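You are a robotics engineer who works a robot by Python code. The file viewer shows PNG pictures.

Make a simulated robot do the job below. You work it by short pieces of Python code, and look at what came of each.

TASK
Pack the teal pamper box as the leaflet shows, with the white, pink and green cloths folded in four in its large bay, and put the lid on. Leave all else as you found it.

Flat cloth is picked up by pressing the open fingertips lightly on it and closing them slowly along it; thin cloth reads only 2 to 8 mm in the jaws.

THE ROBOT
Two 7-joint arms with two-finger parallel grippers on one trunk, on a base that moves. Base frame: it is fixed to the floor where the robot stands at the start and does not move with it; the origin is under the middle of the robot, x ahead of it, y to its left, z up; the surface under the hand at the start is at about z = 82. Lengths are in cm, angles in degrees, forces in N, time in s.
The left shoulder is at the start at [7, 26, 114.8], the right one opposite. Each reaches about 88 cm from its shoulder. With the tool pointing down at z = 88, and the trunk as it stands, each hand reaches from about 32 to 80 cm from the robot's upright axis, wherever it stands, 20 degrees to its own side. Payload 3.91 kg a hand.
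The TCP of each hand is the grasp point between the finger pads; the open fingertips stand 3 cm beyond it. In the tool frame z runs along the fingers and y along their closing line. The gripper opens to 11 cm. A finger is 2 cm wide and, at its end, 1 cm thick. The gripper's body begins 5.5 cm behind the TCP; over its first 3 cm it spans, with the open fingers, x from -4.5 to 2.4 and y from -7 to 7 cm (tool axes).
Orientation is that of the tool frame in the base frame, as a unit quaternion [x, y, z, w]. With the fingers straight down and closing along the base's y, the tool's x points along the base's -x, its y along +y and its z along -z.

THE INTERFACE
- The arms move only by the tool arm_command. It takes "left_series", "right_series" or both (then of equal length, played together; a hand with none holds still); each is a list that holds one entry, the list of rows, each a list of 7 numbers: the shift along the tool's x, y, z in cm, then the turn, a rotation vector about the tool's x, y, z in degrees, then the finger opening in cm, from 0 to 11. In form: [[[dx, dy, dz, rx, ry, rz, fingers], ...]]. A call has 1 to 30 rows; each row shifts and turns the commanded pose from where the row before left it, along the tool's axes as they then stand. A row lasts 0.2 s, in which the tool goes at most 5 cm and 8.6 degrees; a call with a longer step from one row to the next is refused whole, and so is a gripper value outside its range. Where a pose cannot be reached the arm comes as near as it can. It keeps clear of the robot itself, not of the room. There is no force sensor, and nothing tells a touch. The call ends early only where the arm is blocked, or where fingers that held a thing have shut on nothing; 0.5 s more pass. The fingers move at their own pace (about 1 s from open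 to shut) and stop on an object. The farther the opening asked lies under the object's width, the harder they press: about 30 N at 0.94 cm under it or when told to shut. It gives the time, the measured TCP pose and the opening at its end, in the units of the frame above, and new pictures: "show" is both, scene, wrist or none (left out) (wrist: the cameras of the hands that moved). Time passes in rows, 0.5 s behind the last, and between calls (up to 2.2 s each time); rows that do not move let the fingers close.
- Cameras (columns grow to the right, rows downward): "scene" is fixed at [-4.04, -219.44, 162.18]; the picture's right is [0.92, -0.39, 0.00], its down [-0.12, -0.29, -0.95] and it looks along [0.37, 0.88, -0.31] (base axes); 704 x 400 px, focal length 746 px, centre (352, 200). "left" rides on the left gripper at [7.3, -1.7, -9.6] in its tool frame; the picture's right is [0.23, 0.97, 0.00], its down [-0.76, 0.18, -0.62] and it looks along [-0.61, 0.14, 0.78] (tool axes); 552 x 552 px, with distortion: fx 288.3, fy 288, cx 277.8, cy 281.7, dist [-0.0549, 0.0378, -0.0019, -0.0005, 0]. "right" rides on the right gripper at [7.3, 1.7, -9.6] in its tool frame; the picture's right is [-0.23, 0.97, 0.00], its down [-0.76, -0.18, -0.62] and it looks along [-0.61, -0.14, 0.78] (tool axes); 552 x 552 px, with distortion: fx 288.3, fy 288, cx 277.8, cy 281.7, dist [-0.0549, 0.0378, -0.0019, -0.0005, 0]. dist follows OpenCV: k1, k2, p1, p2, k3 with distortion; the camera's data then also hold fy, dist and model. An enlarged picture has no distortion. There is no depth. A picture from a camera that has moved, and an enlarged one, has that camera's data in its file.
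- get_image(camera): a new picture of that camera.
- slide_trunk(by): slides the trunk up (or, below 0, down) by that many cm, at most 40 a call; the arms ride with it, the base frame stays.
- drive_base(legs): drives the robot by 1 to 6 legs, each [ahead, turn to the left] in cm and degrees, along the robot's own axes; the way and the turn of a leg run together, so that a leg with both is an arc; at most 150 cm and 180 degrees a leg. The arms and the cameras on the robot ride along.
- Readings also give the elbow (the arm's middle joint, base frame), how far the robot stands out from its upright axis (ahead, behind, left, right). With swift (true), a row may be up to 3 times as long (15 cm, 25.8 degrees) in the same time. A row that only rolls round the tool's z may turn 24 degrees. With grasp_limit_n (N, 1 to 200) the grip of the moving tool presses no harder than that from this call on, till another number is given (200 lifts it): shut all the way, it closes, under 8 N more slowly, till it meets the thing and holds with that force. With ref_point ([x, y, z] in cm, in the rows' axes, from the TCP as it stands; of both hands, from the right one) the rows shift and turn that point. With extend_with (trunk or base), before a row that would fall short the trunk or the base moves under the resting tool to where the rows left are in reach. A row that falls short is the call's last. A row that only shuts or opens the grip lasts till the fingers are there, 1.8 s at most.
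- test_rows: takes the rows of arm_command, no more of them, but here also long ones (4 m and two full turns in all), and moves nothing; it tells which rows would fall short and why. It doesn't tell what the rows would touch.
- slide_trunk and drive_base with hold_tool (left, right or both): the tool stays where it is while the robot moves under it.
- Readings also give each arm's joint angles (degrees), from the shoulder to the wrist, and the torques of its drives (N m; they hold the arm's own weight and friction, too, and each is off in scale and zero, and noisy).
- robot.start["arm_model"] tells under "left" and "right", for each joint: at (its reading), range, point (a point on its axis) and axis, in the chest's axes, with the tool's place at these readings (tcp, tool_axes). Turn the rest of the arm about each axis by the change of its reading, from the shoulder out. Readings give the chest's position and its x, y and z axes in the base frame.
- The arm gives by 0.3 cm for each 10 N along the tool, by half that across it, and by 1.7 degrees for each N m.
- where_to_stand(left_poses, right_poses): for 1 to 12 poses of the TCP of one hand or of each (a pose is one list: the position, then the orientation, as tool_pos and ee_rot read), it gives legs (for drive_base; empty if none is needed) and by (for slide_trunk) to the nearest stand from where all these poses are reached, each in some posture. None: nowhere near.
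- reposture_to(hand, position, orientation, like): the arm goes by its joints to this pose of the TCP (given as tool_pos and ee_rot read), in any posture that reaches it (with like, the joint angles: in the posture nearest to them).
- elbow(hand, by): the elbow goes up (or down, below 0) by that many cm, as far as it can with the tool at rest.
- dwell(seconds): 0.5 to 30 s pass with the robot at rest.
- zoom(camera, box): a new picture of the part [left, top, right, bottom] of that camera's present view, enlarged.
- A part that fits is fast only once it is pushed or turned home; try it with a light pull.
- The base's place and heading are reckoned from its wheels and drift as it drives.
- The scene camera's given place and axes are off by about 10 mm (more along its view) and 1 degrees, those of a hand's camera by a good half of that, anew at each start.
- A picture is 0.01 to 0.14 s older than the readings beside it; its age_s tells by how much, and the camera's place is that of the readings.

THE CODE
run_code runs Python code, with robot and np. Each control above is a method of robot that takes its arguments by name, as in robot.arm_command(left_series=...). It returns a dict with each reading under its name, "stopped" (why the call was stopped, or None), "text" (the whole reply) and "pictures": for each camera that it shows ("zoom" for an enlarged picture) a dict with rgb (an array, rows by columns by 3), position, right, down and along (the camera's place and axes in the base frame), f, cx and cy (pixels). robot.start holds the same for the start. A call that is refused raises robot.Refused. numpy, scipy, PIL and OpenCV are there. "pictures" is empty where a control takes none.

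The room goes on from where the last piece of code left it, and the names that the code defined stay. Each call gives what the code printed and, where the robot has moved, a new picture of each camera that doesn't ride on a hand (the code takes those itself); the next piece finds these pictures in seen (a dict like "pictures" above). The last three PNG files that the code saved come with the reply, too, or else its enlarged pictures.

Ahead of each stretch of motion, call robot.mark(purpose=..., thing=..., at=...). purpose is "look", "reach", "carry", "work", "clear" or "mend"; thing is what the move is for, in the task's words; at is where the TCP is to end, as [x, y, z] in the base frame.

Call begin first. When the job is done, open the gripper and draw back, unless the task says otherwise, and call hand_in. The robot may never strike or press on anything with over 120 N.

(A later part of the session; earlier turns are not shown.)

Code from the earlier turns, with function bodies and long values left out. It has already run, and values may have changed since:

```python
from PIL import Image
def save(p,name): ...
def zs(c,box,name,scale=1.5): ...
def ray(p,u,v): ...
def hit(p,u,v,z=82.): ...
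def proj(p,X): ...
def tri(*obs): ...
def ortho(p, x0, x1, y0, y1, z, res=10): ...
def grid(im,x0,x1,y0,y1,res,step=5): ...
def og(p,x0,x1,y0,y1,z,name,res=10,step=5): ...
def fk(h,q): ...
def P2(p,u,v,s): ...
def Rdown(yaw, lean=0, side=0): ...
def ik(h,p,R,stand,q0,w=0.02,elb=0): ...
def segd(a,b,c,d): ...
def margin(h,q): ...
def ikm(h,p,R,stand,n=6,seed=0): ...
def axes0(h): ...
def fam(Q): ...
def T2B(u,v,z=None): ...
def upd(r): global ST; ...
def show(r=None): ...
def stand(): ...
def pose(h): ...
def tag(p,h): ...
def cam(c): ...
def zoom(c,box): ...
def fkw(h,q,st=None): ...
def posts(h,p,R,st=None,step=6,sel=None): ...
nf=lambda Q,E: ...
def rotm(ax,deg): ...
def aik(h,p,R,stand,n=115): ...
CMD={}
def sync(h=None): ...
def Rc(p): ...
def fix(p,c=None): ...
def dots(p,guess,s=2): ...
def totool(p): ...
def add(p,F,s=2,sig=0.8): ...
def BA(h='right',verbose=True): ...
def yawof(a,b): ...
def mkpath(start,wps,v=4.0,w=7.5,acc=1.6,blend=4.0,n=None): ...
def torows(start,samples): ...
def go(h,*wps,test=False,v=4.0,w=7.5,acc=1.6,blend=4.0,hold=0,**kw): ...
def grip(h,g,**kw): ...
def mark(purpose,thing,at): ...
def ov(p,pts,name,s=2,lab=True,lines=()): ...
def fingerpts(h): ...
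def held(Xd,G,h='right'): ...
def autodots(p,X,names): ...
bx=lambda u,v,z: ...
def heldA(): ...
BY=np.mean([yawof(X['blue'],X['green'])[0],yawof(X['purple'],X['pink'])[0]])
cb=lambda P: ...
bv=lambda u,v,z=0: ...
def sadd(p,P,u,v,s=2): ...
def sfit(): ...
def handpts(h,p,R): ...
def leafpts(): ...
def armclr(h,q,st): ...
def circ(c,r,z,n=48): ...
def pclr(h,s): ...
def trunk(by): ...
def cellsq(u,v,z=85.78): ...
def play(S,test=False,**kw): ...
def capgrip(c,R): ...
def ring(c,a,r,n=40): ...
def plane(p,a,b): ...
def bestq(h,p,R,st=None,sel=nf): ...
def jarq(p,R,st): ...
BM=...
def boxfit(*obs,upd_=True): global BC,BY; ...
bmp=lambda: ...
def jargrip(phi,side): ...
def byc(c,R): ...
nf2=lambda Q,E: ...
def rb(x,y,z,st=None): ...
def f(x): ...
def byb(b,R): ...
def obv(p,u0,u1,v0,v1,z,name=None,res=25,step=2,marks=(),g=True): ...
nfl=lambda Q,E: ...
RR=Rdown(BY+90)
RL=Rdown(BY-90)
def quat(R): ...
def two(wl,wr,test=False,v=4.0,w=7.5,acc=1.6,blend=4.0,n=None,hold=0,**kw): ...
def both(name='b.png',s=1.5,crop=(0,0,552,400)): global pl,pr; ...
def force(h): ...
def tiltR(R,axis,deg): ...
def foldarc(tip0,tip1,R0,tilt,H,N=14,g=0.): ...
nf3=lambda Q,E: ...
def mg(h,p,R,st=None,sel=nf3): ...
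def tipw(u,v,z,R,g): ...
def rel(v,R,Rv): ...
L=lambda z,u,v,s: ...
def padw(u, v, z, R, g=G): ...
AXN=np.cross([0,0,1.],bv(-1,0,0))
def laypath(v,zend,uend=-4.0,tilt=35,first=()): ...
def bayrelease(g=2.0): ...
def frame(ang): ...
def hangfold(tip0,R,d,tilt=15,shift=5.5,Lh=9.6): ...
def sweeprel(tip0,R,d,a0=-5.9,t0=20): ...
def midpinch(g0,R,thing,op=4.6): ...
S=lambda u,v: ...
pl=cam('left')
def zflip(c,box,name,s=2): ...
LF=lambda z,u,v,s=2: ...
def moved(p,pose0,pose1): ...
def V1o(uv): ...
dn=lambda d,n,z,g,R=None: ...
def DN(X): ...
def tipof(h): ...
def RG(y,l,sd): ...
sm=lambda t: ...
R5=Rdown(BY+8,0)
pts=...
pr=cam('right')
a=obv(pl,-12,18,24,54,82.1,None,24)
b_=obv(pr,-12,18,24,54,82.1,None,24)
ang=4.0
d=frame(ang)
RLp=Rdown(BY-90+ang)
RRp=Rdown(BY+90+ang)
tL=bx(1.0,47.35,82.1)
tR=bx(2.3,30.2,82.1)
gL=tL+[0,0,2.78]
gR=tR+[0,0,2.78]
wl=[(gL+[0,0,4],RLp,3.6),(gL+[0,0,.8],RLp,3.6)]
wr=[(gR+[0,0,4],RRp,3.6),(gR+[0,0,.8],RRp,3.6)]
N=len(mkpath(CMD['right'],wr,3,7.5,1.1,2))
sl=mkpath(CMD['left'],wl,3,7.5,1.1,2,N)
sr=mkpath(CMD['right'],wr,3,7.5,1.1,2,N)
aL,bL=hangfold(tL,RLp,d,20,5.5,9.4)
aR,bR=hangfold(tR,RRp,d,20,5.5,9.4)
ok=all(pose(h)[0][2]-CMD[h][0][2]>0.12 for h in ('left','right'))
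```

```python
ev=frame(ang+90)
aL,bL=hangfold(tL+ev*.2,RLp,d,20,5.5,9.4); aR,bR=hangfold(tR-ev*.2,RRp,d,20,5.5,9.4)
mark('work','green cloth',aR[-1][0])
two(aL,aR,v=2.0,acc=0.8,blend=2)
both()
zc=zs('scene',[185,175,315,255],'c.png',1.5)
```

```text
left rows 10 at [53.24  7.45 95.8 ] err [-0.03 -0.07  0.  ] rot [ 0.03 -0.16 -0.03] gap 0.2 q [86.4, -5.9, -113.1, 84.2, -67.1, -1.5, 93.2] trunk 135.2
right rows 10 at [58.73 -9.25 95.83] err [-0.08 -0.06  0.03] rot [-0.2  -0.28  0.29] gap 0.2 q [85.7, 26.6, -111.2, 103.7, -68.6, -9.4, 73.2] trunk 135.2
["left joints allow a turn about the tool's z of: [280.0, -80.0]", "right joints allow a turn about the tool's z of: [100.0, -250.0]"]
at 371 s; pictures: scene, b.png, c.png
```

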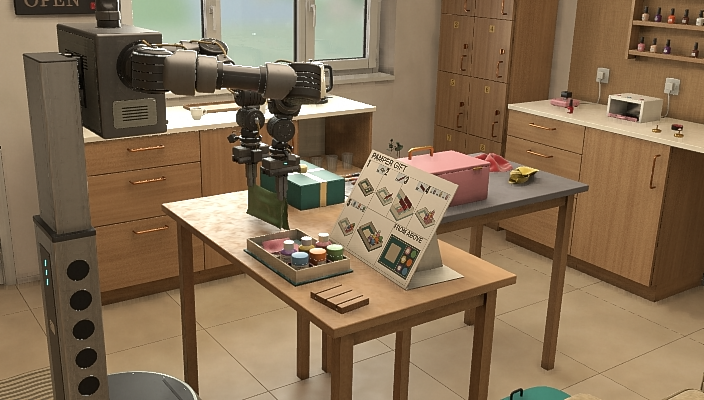

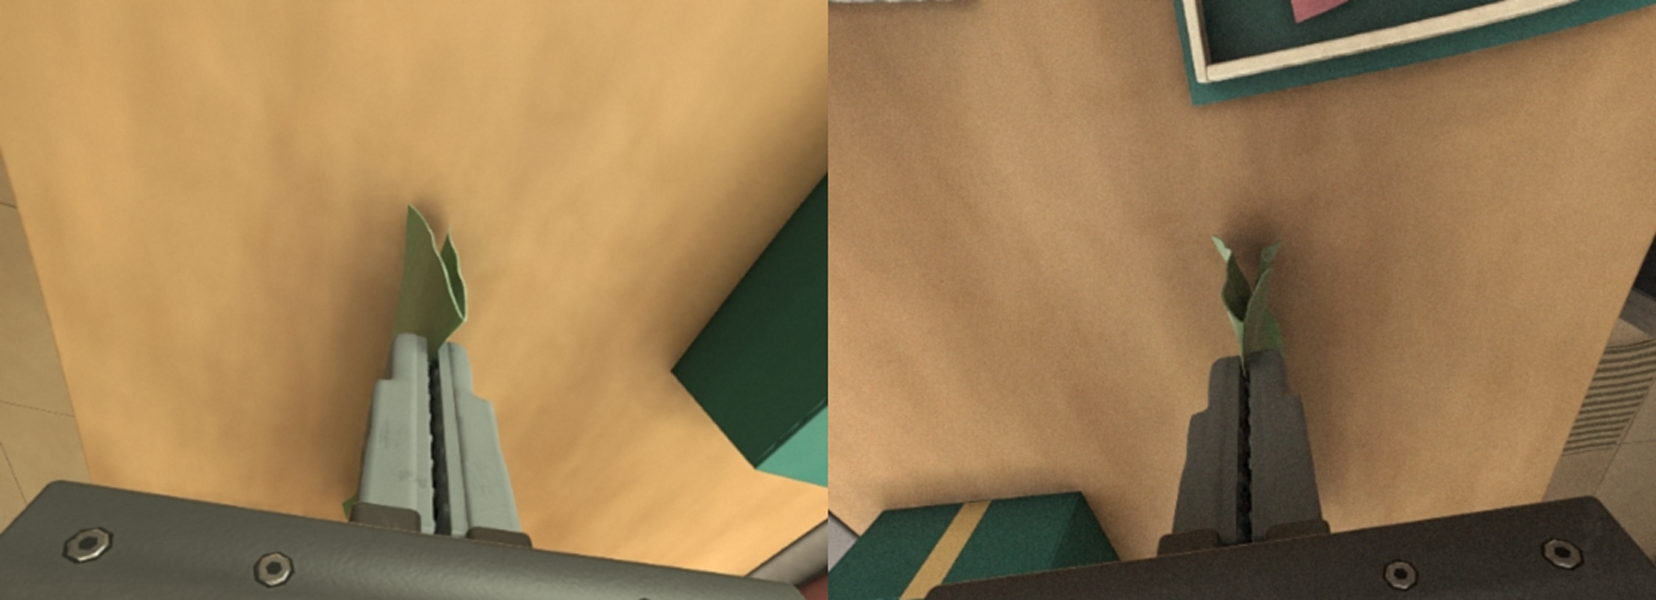

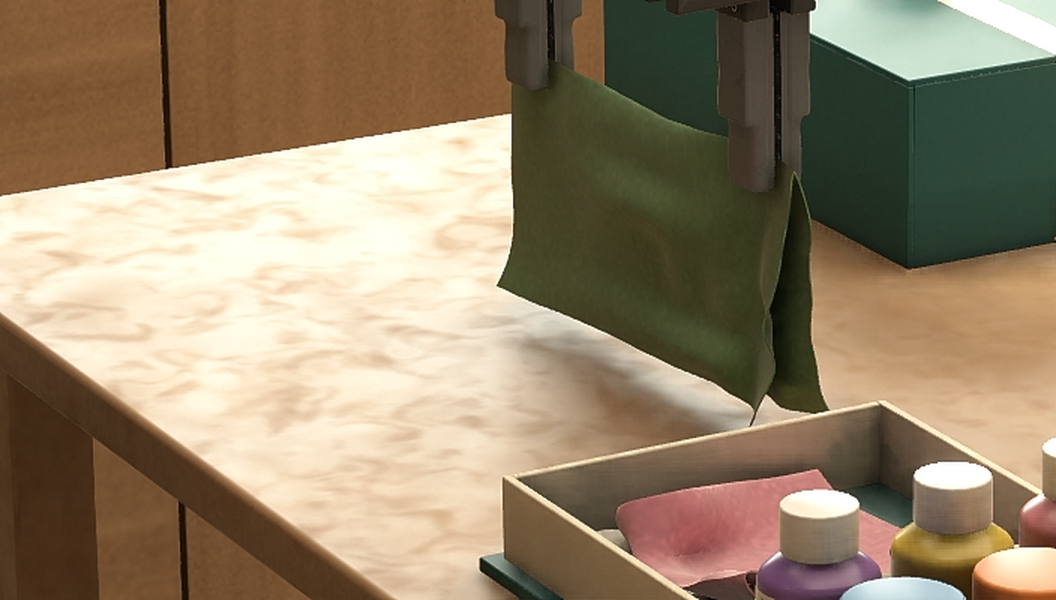

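```python
def laydown(tip0,R,d,tilt=18):
    ax=np.cross([0,0,1.],-d); out=[]
    for a,z,t in ((4.0,9.4,.05),(1.2,8.6,.2),(-1.6,7.0,.4),(-4,4.6,.6),(-6,2.3,.85),(-7.5,1.1,1)):
        Rk=tiltR(R,ax,t*tilt); out.append((tip0+d*a+[0,0,z]-3*Rk[:,2],Rk,0))
    return out
bL=laydown(tL+ev*.2,RLp,d); bR=laydown(tR-ev*.2,RRp,d)
two(bL,bR,v=1.7,acc=0.7,blend=1.5,test=True)
mark('work','green cloth',bR[-1][0])
two(bL,bR,v=1.7,acc=0.7,blend=1.5)
both()
zc=zs('scene',[185,185,315,265],'c.png',1.5)
```

```text
13 every row is in reach
left rows 13 at [40.04  3.14 86.03] err [ 0.01 -0.07 -0.02] rot [-0.19  0.26  0.09] gap 0.2 q [71.5, -18.1, -126.4, 100.0, -74.0, -37.2, 126.8] trunk 135.1
right rows 13 at [ 45.54 -13.52  86.01] err [-0.03 -0.03 -0.04] rot [-0.01 -0.29  0.02] gap 0.2 q [66.7, 26.6, -122.2, 123.8, -64.8, -58.8, 91.6] trunk 135.1
["left joints allow a turn about the tool's z of: [300.0, -50.0]", "right joints allow a turn about the tool's z of: [80.0, -270.0]"]
at 375 s; pictures: scene, b.png, c.png
```

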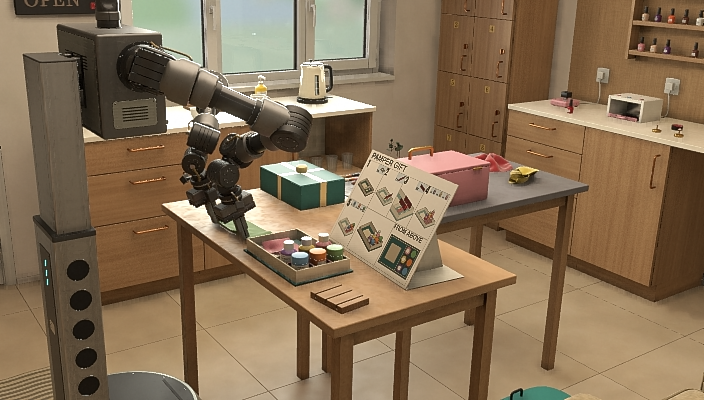

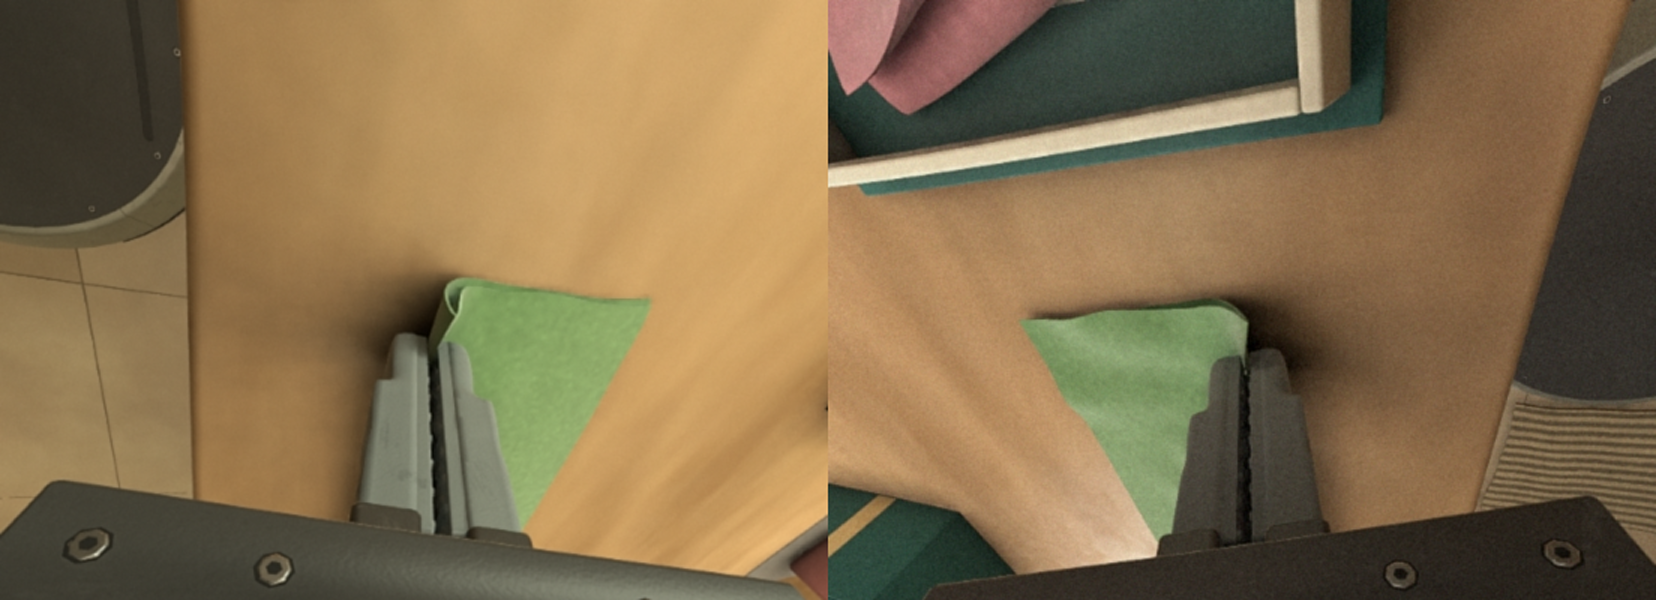

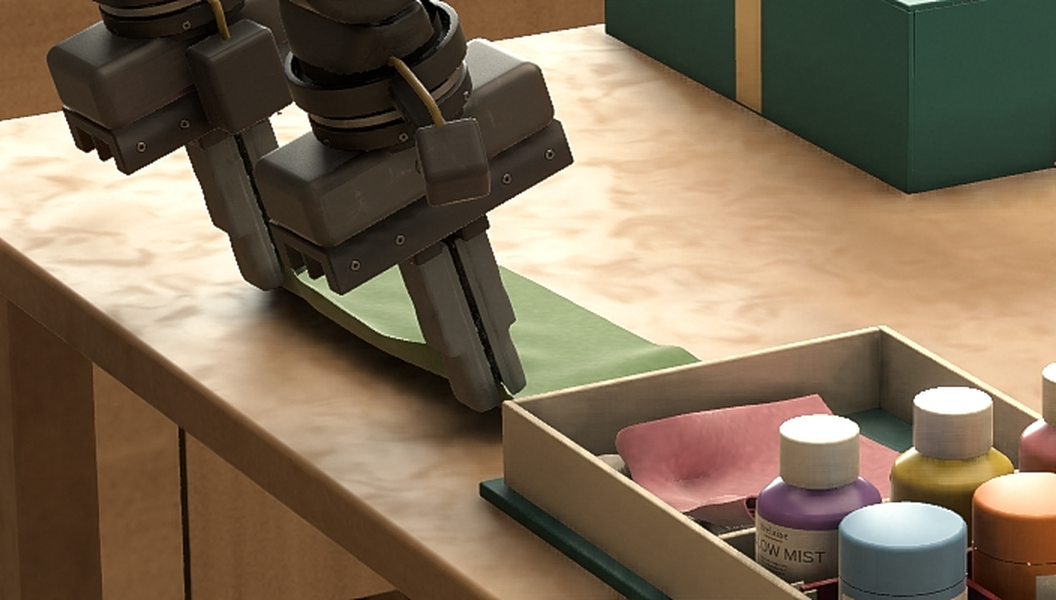

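```python
sl=sweeprel(tL+ev*.2,RLp,d,-7.5,18); sr=sweeprel(tR-ev*.2,RRp,d,-7.5,18); RBp=Rdown(BY+180+ang)
wl=[(sl[-1][0]+[0,0,4]+bv(1,2,0),RLp,3.6),(bx(-3,72,100),RL,5)]
wr=[(sr[-1][0]+[0,0,4]+bv(1,0,0),Rdown(BY+100),3.6),(bx(-2,38,93),RBp,4.6)]
N=len(mkpath(sr[-1],wr,4,8,2.5,3))+1
a_=mkpath(sl[-1],wl,4,8,2.5,3); a_+=[a_[-1]]*(N-len(a_)); sl+=a_; sr+=mkpath(sr[-1],wr,4,8,2.5,3,N)
play({'left':list(sl),'right':list(sr)},True)
```

```text
21 every row is in reach
at 375 s; pictures: scene
```

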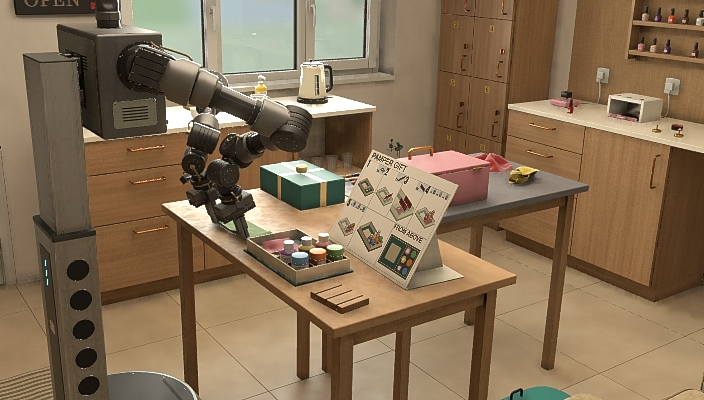

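```python
mark('clear','green cloth',sr[-1][0])
play({'left':list(sl),'right':list(sr)})
pr=cam('right')
obv(pr,-12,8,23,53,82.2,'a.png',35)
zc=zs('scene',[195,200,285,251],'c.png',1.5)
```

```text
left rows 21 at [38.23 28.58 99.98] err [-0.03  0.   -0.02] rot [ 0.02 -0.16  0.21] gap 4.91 q [92.8, 32.0, -116.3, 130.3, -69.0, -14.1, 94.1] trunk 135.07
right rows 21 at [47.43 -4.09 92.99] err [-0.03  0.08 -0.01] rot [-0.32 -0.17 -0.18] gap 4.47 q [82.2, 14.0, -115.7, 115.4, -68.1, -18.6, 7.2] trunk 135.07
["left joints allow a turn about the tool's z of: [260.0, -80.0]", "right joints allow a turn about the tool's z of: [160.0, -180.0]"]
at 380 s; pictures: scene, a.png, c.png
```

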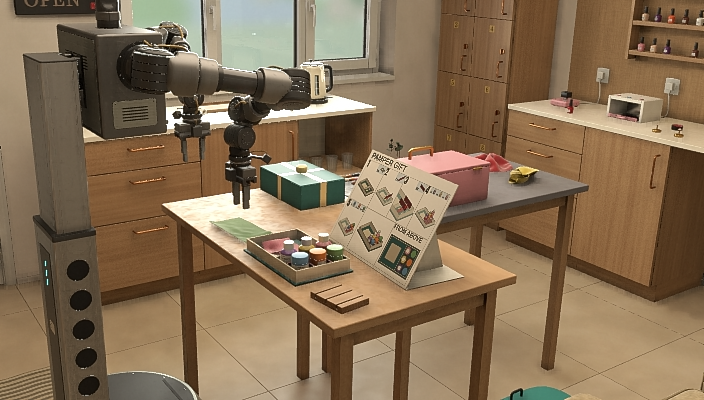

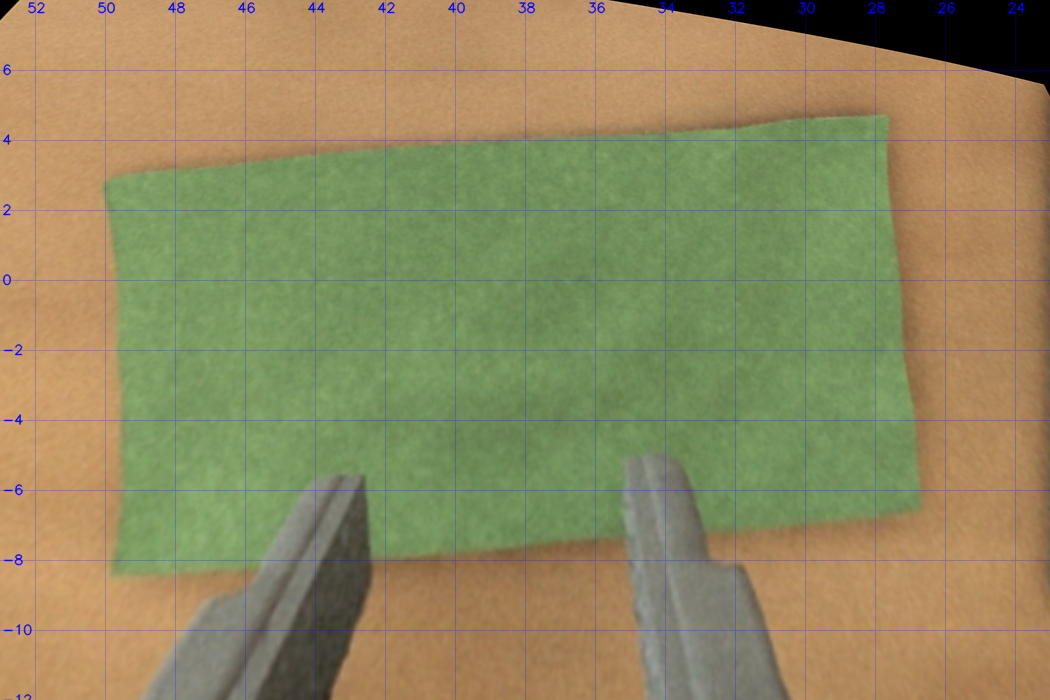

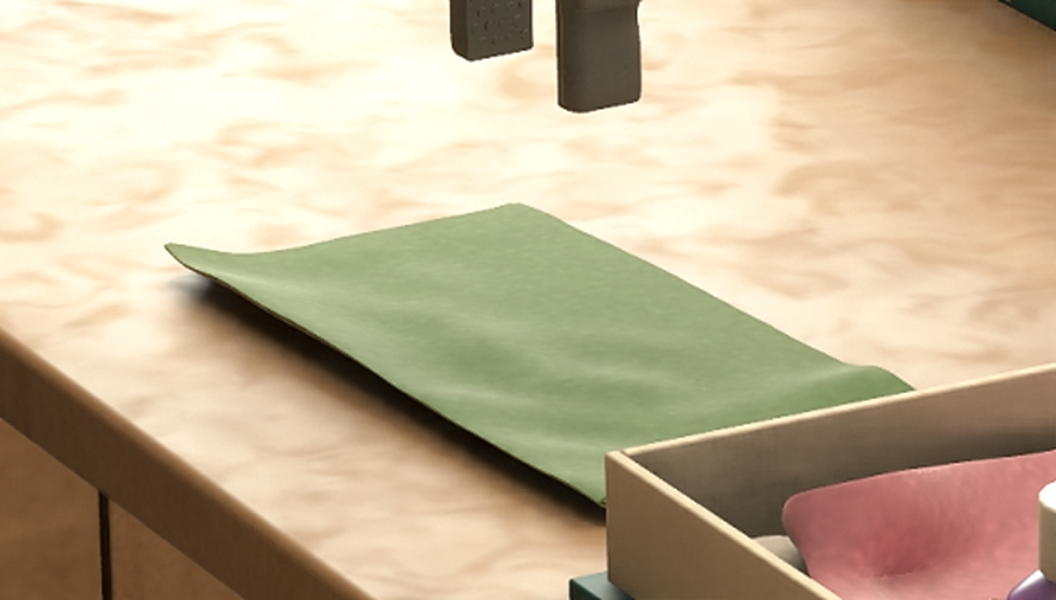

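```python
sync('right')
g0=bx(-2.7,38.35,85.0)
midpinch(g0,RBp,'green cloth')
pr=cam('right'); Image.fromarray(pr['rgb']).resize((1104,1104),Image.LANCZOS).crop((0,0,1104,800)).save('b.png')
zc=zs('scene',[195,200,285,251],'c.png',1.5)
```

```text
9 every row is in reach
right rows 9 at [46.67 -4.   85.15] err [-0.03 -0.    0.25] rot [ 0.24 -0.08  0.18] gap 4.49 q [73.0, 13.0, -119.8, 104.9, -60.8, -24.4, -3.0] trunk 135.11
["right joints allow a turn about the tool's z of: [180.0, -180.0]"]
right rows 10 at [46.72 -3.97 85.15] err [0.02 0.03 0.2 ] rot [ 0.24 -0.08  0.05] gap 0.27 q [73.0, 13.0, -119.7, 104.9, -60.9, -24.4, -2.9] trunk 135.09
["right joints allow a turn about the tool's z of: [180.0, -180.0]"]
at 386 s; pictures: scene, b.png, c.png
```

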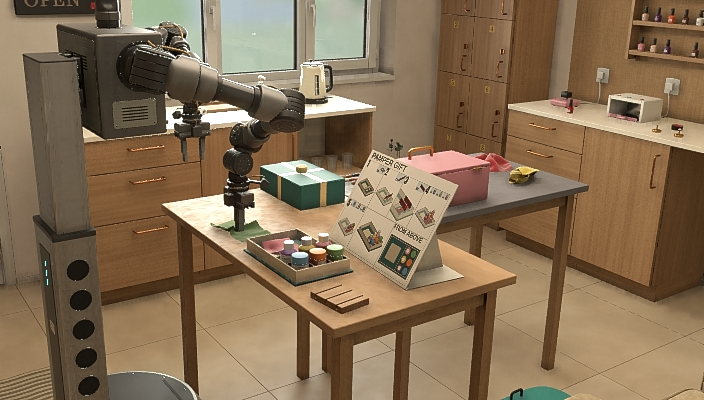

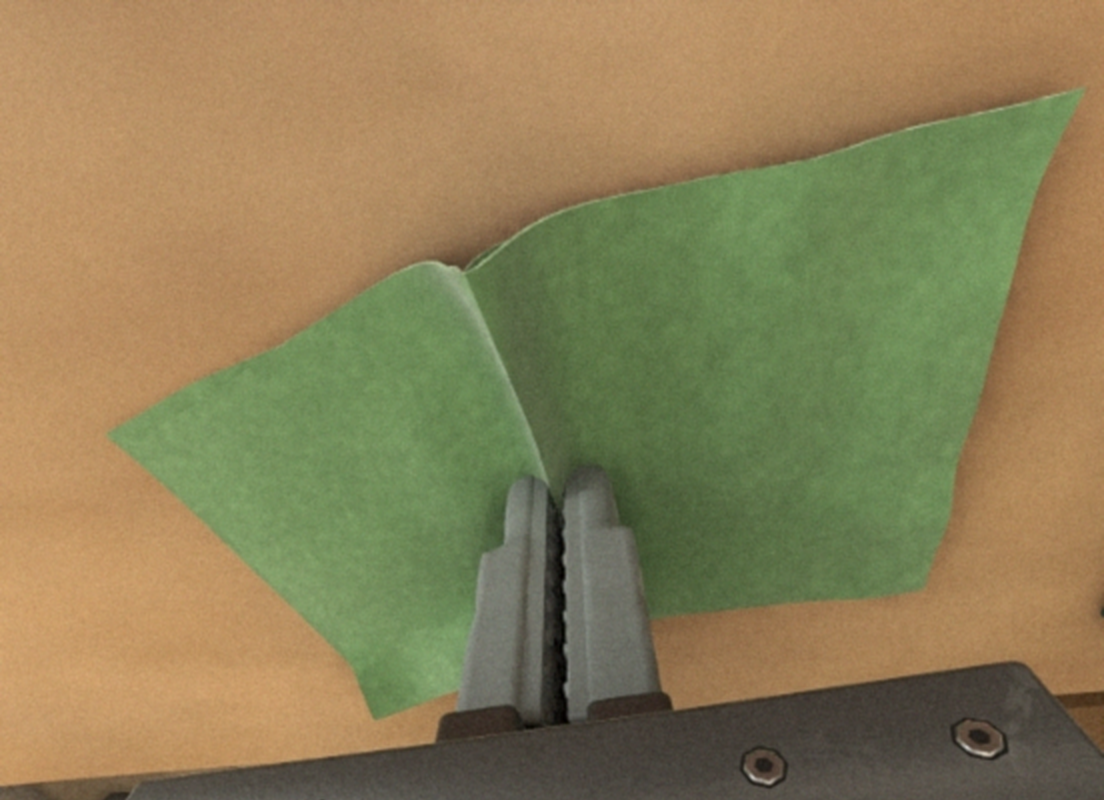

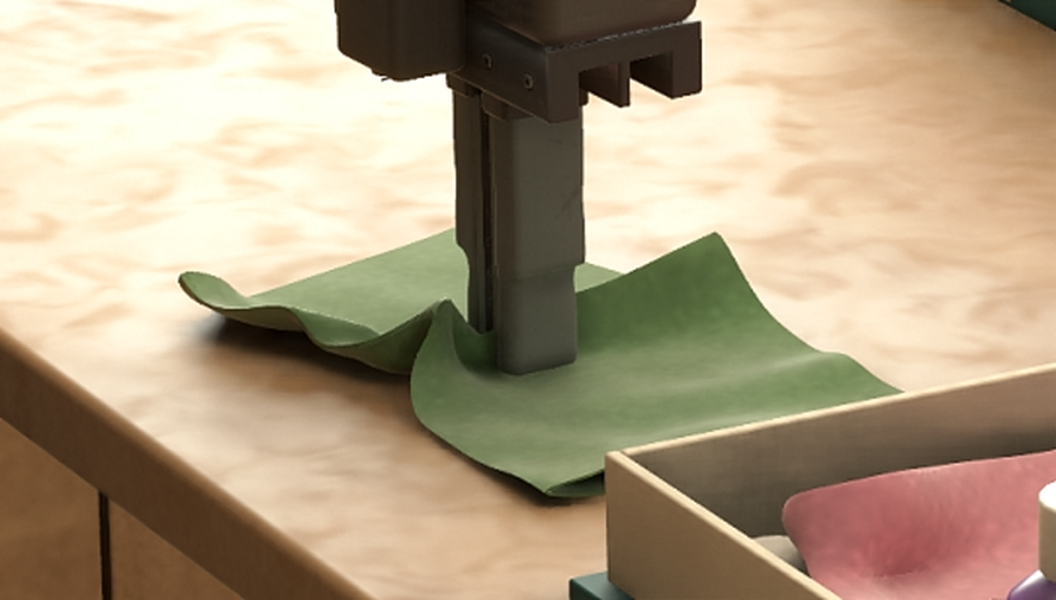

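```python
wps=[(g0+[0,0,8],RBp,0),(g0+[0,0,13.3]+bv(1.5,-.5,0),Rdown(BY+175),0),tipw(12.5,26,96.4,Rdown(BY+104),0),tipw(13,14.4,93.4,RR,0)]
go('right',*wps,test=True,v=2.3,acc=0.8,blend=2.5)
mark('carry','green cloth',tipw(-4,14,85,RR,0)[0])
go('right',*wps,v=2.3,acc=0.8,blend=2.5)
pr=cam('right'); Image.fromarray(pr['rgb']).resize((1104,1104),Image.LANCZOS).crop((0,0,1104,800)).save('b.png')
zc=zs('scene',[255,195,365,265],'c.png',1.5)
```

```text
24 every row is in reach
right rows 24 at [ 67.81 -23.45  96.28] err [ 0.08 -0.01 -0.12] rot [0.3  0.2  0.28] gap 0.26 q [87.2, 43.4, -111.6, 90.7, -66.3, -2.1, 48.2] trunk 134.99
["right joints allow a turn about the tool's z of: [130.0, -230.0]"]
at 391 s; pictures: scene, b.png, c.png
```

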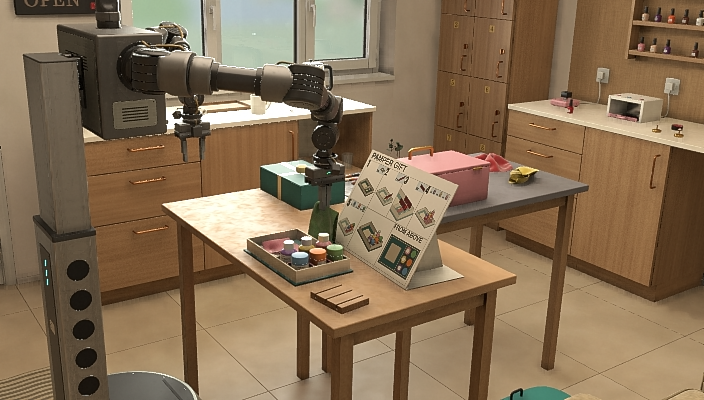

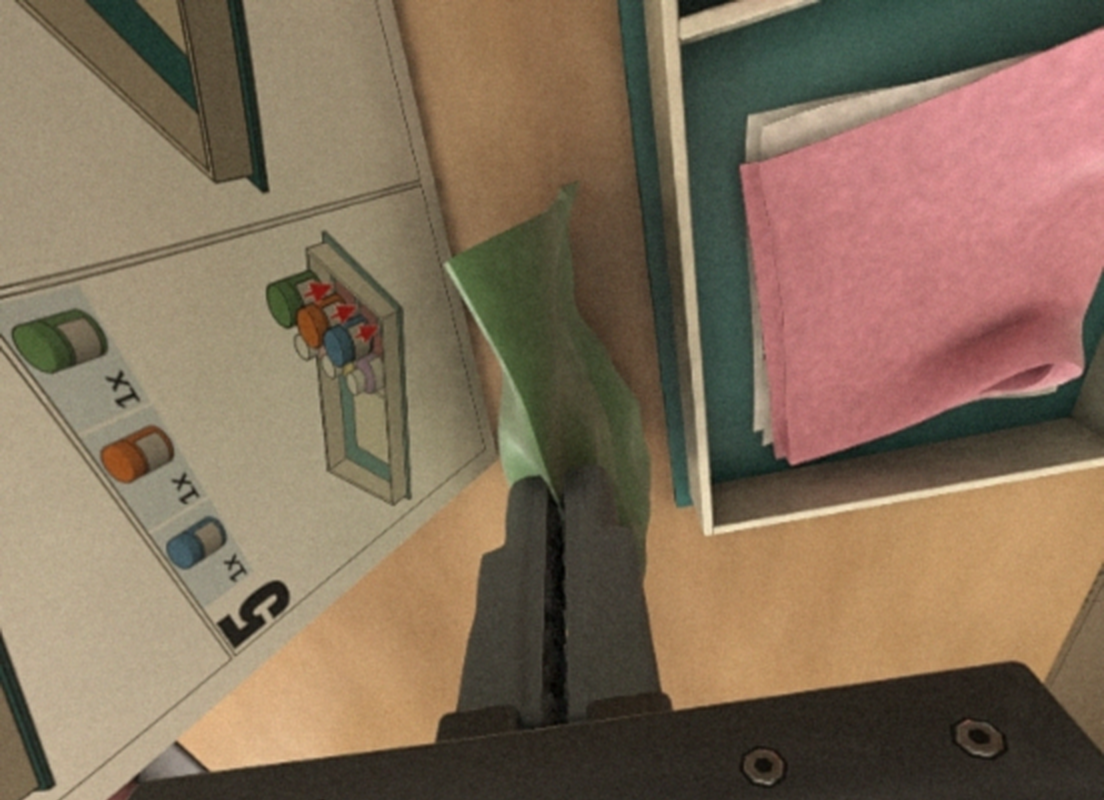

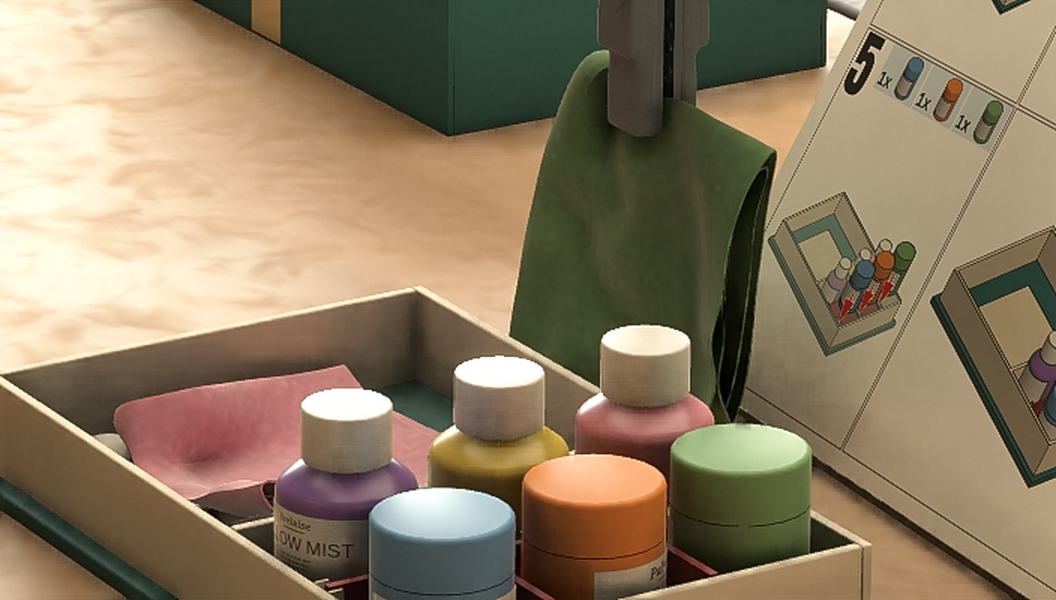

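```python
w1,w2=laypath(14.5,85.0,-4.0,35)
wps=w1[2:]+w2
go('right',*wps,test=True,v=2.0,acc=0.8,blend=2.5)
mark('carry','green cloth',wps[-1][0])
go('right',*wps,v=2.0,acc=0.8,blend=2.5)
pr=cam('right'); Image.fromarray(pr['rgb']).resize((1104,1104),Image.LANCZOS).crop((0,0,1104,800)).save('b.png')
zc=zs('scene',[235,210,345,275],'c.png',1.5)
```

```text
13 every row is in reach
right rows 13 at [ 49.58 -27.93  87.27] err [ 0.04 -0.06 -0.19] rot [0.2  0.27 0.12] gap 0.26 q [37.1, 65.7, -111.7, 126.1, 33.8, -57.5, -19.0] trunk 135.09
["right joints allow a turn about the tool's z of: [190.0, -150.0]"]
at 395 s; pictures: scene, b.png, c.png
```

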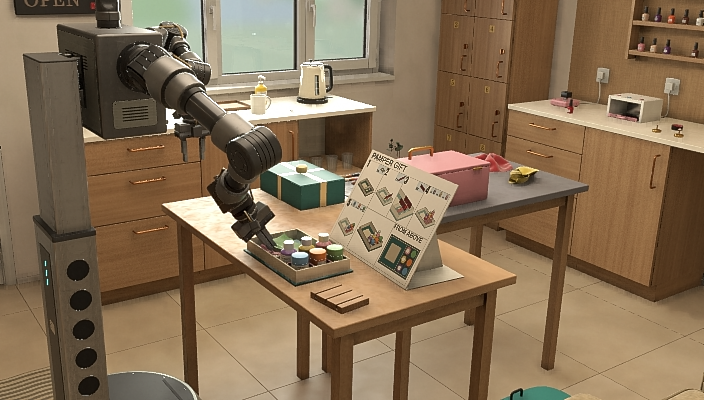

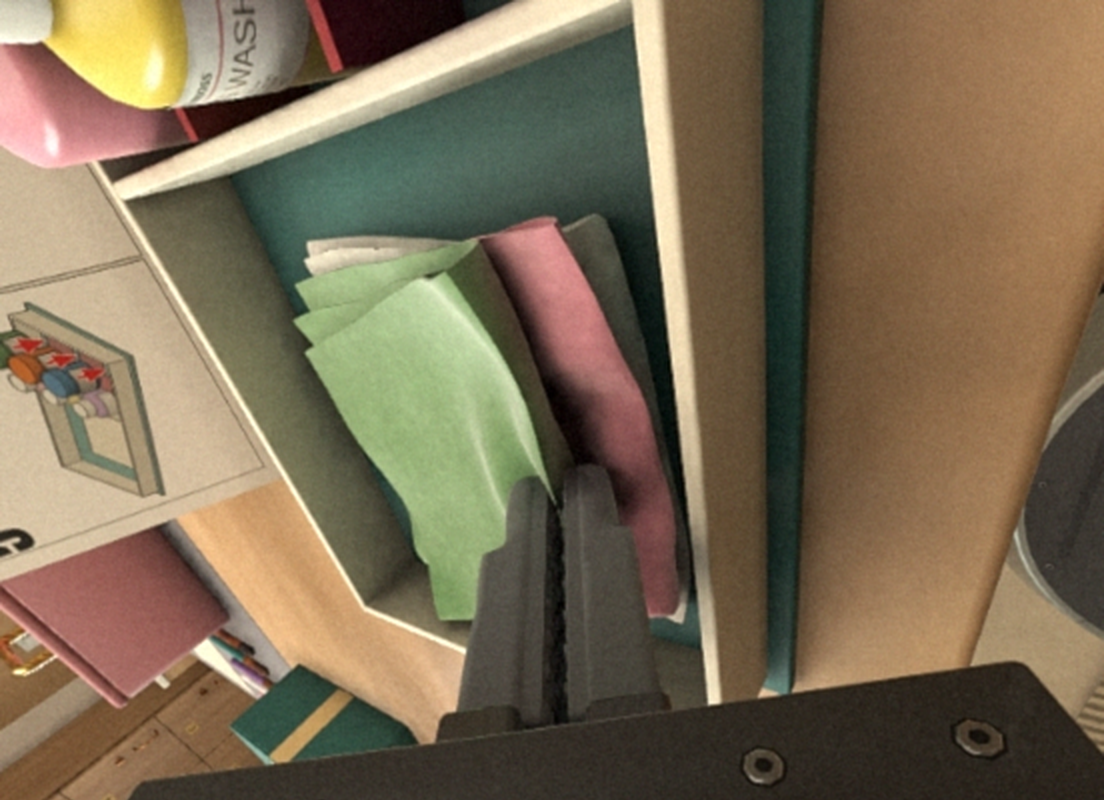

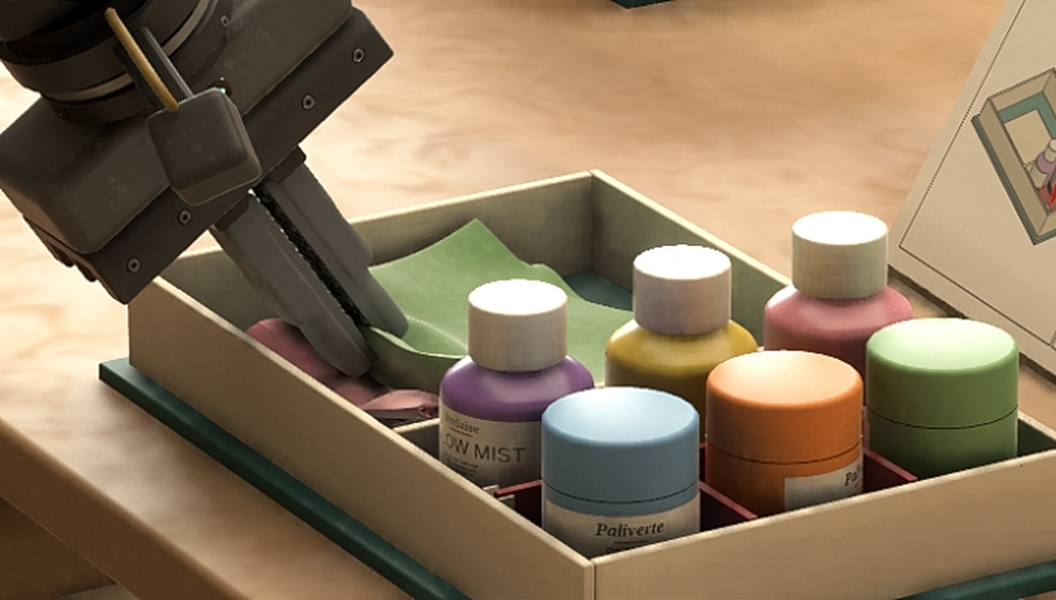

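```python
p0_,R0_,_=CMD['right']; tp=p0_+3*R0_[:,2]
def sq(s):
    R=tiltR(R0_,[0,0,1.],-8*s); return (tp+bv(-.3,-.7,0)*s-3*R[:,2],R,0)
sr=[sq(.4),sq(.8),sq(1)]
p,R,_=sr[-1]; y=R[:,1]*np.sign(R[2,1]); z=R[:,2]
sr+=[(p+y*.3,R,1.2),(p+y*.6,R,2.0),(p+y*.65,R,2.0),(p+y*.65-z*1.0,R,2.0),(p+y*.7-z*2.6,R,2.0)]
sr+=mkpath(sr[-1],[(sr[-1][0]+[0,0,4],tiltR(Rdown(BY+84),AXN,22),2.5),(bx(0,14,98),Rdown(BY+85),5)],3.5,7,2.0,2)
play({'right':list(sr)},True)
mark('clear','green cloth',sr[-1][0])
play({'right':list(sr)})
pr=cam('right'); Image.fromarray(pr['rgb']).resize((1104,1104),Image.LANCZOS).crop((0,0,1104,800)).save('b.png')
zc=zs('scene',[235,210,345,275],'c.png',1.5)
obv(pr,-11,11,2,25,84.3,'a.png',40)
```

```text
15 every row is in reach
right rows 15 at [ 55.25 -27.1   97.84] err [ 0.04 -0.13 -0.16] rot [ 0.31  0.19 -0.  ] gap 5.04 q [92.7, 54.7, -120.2, 121.8, -64.7, -12.9, 70.0] trunk 135.15
["right joints allow a turn about the tool's z of: [100.0, -240.0]"]
at 398 s; pictures: scene, b.png, c.png, a.png
```

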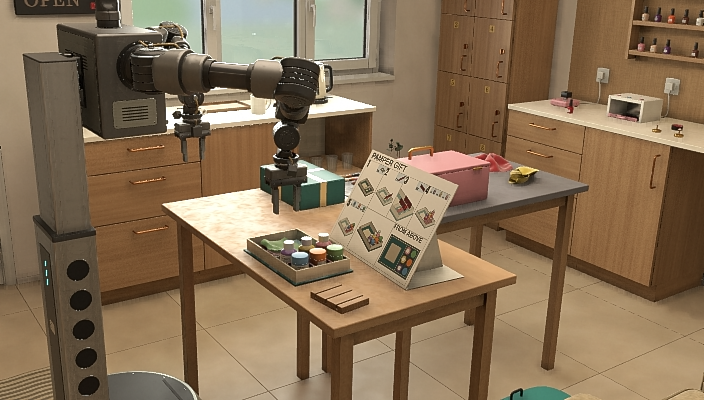

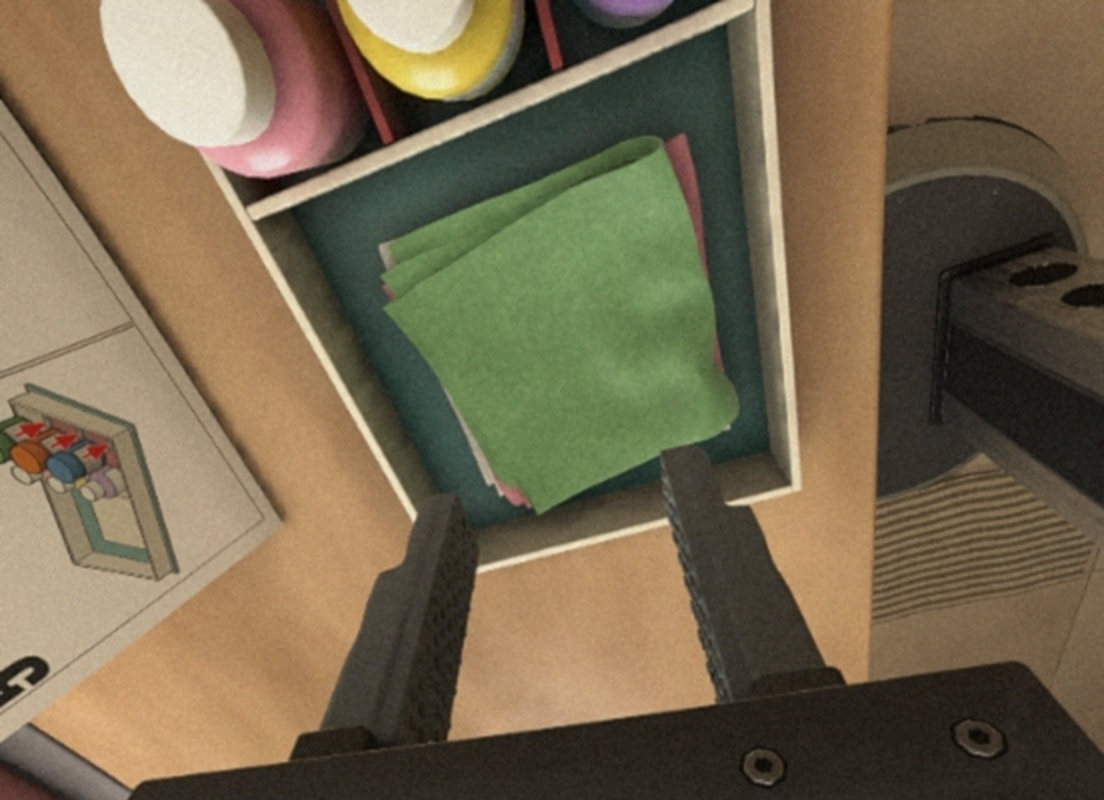

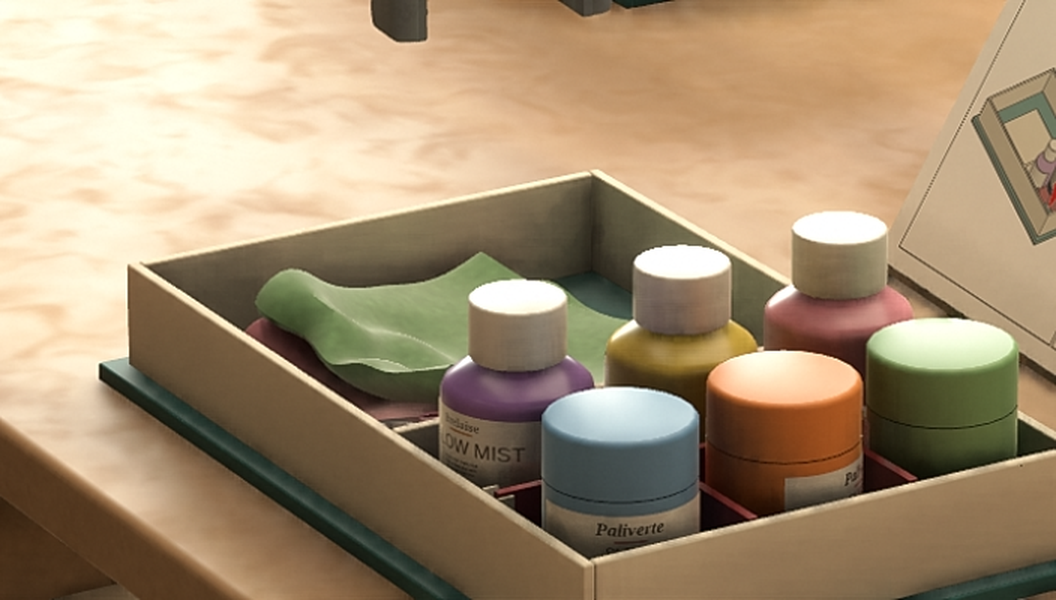

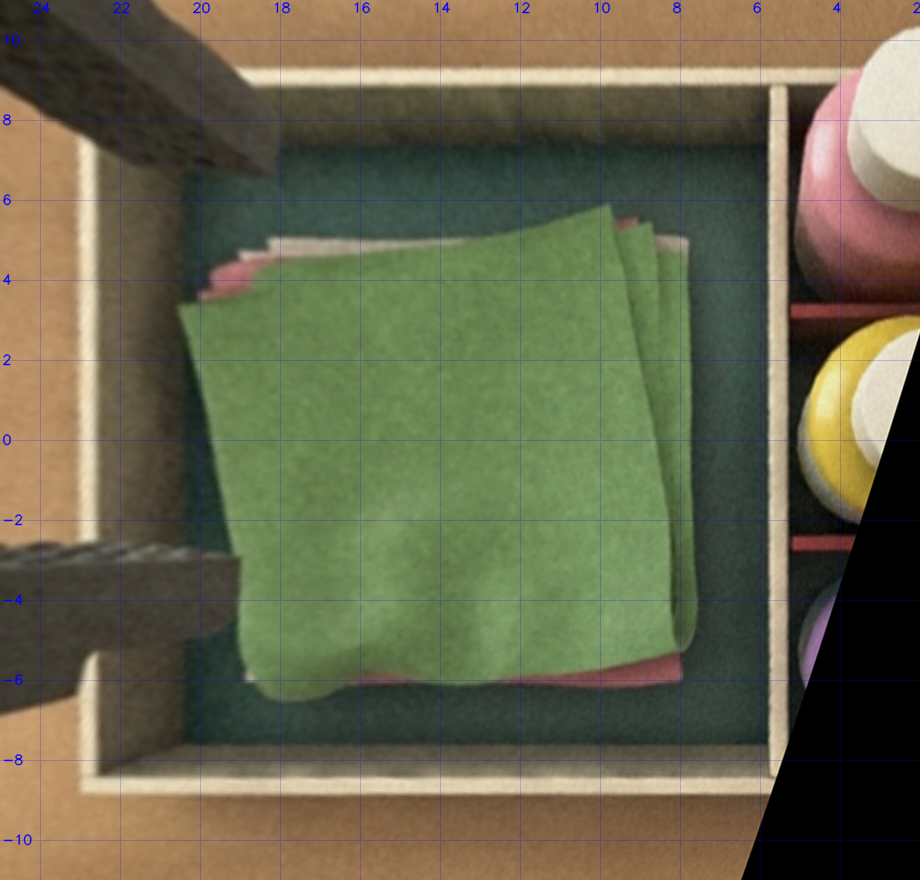

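```python
zc=zs('scene',[250,228,310,262],'c.png',2)
zb=zs('right',[180,50,420,290],'b.png',2)
print(BM)
print(ov(pr,{k:bx(*v) for k,v in BM.items()},'a.png'))
```

```text
{'blue': (-5.48, -2.83, 82.44), 'orange': (0, -2.83, 82.44), 'green': (5.48, -2.83, 82.44), 'NR': (-8.48, -5.89, 85.75), 'FR': (8.48, -5.89, 85.75), 'FL': (8.48, 22.16, 85.75), 'NL': (-8.48, 22.16, 85.75), 'lab1': (-5.0, 8.8, 82.44), 'lab4': (5.0, 8.82, 82.44), 'lab3': (5.0, 18.9, 82.44), 'lab2': (-5.0, 18.87, 82.44)}
{'FL': (449.8, 583.1), 'NL': (802.8, 493.5), 'lab1': (651.9, 168.9), 'lab4': (402.7, 263.0), 'lab3': (496.5, 475.5), 'lab2': (698.2, 417.1)}
at 398 s; pictures: c.png, b.png, a.png
```

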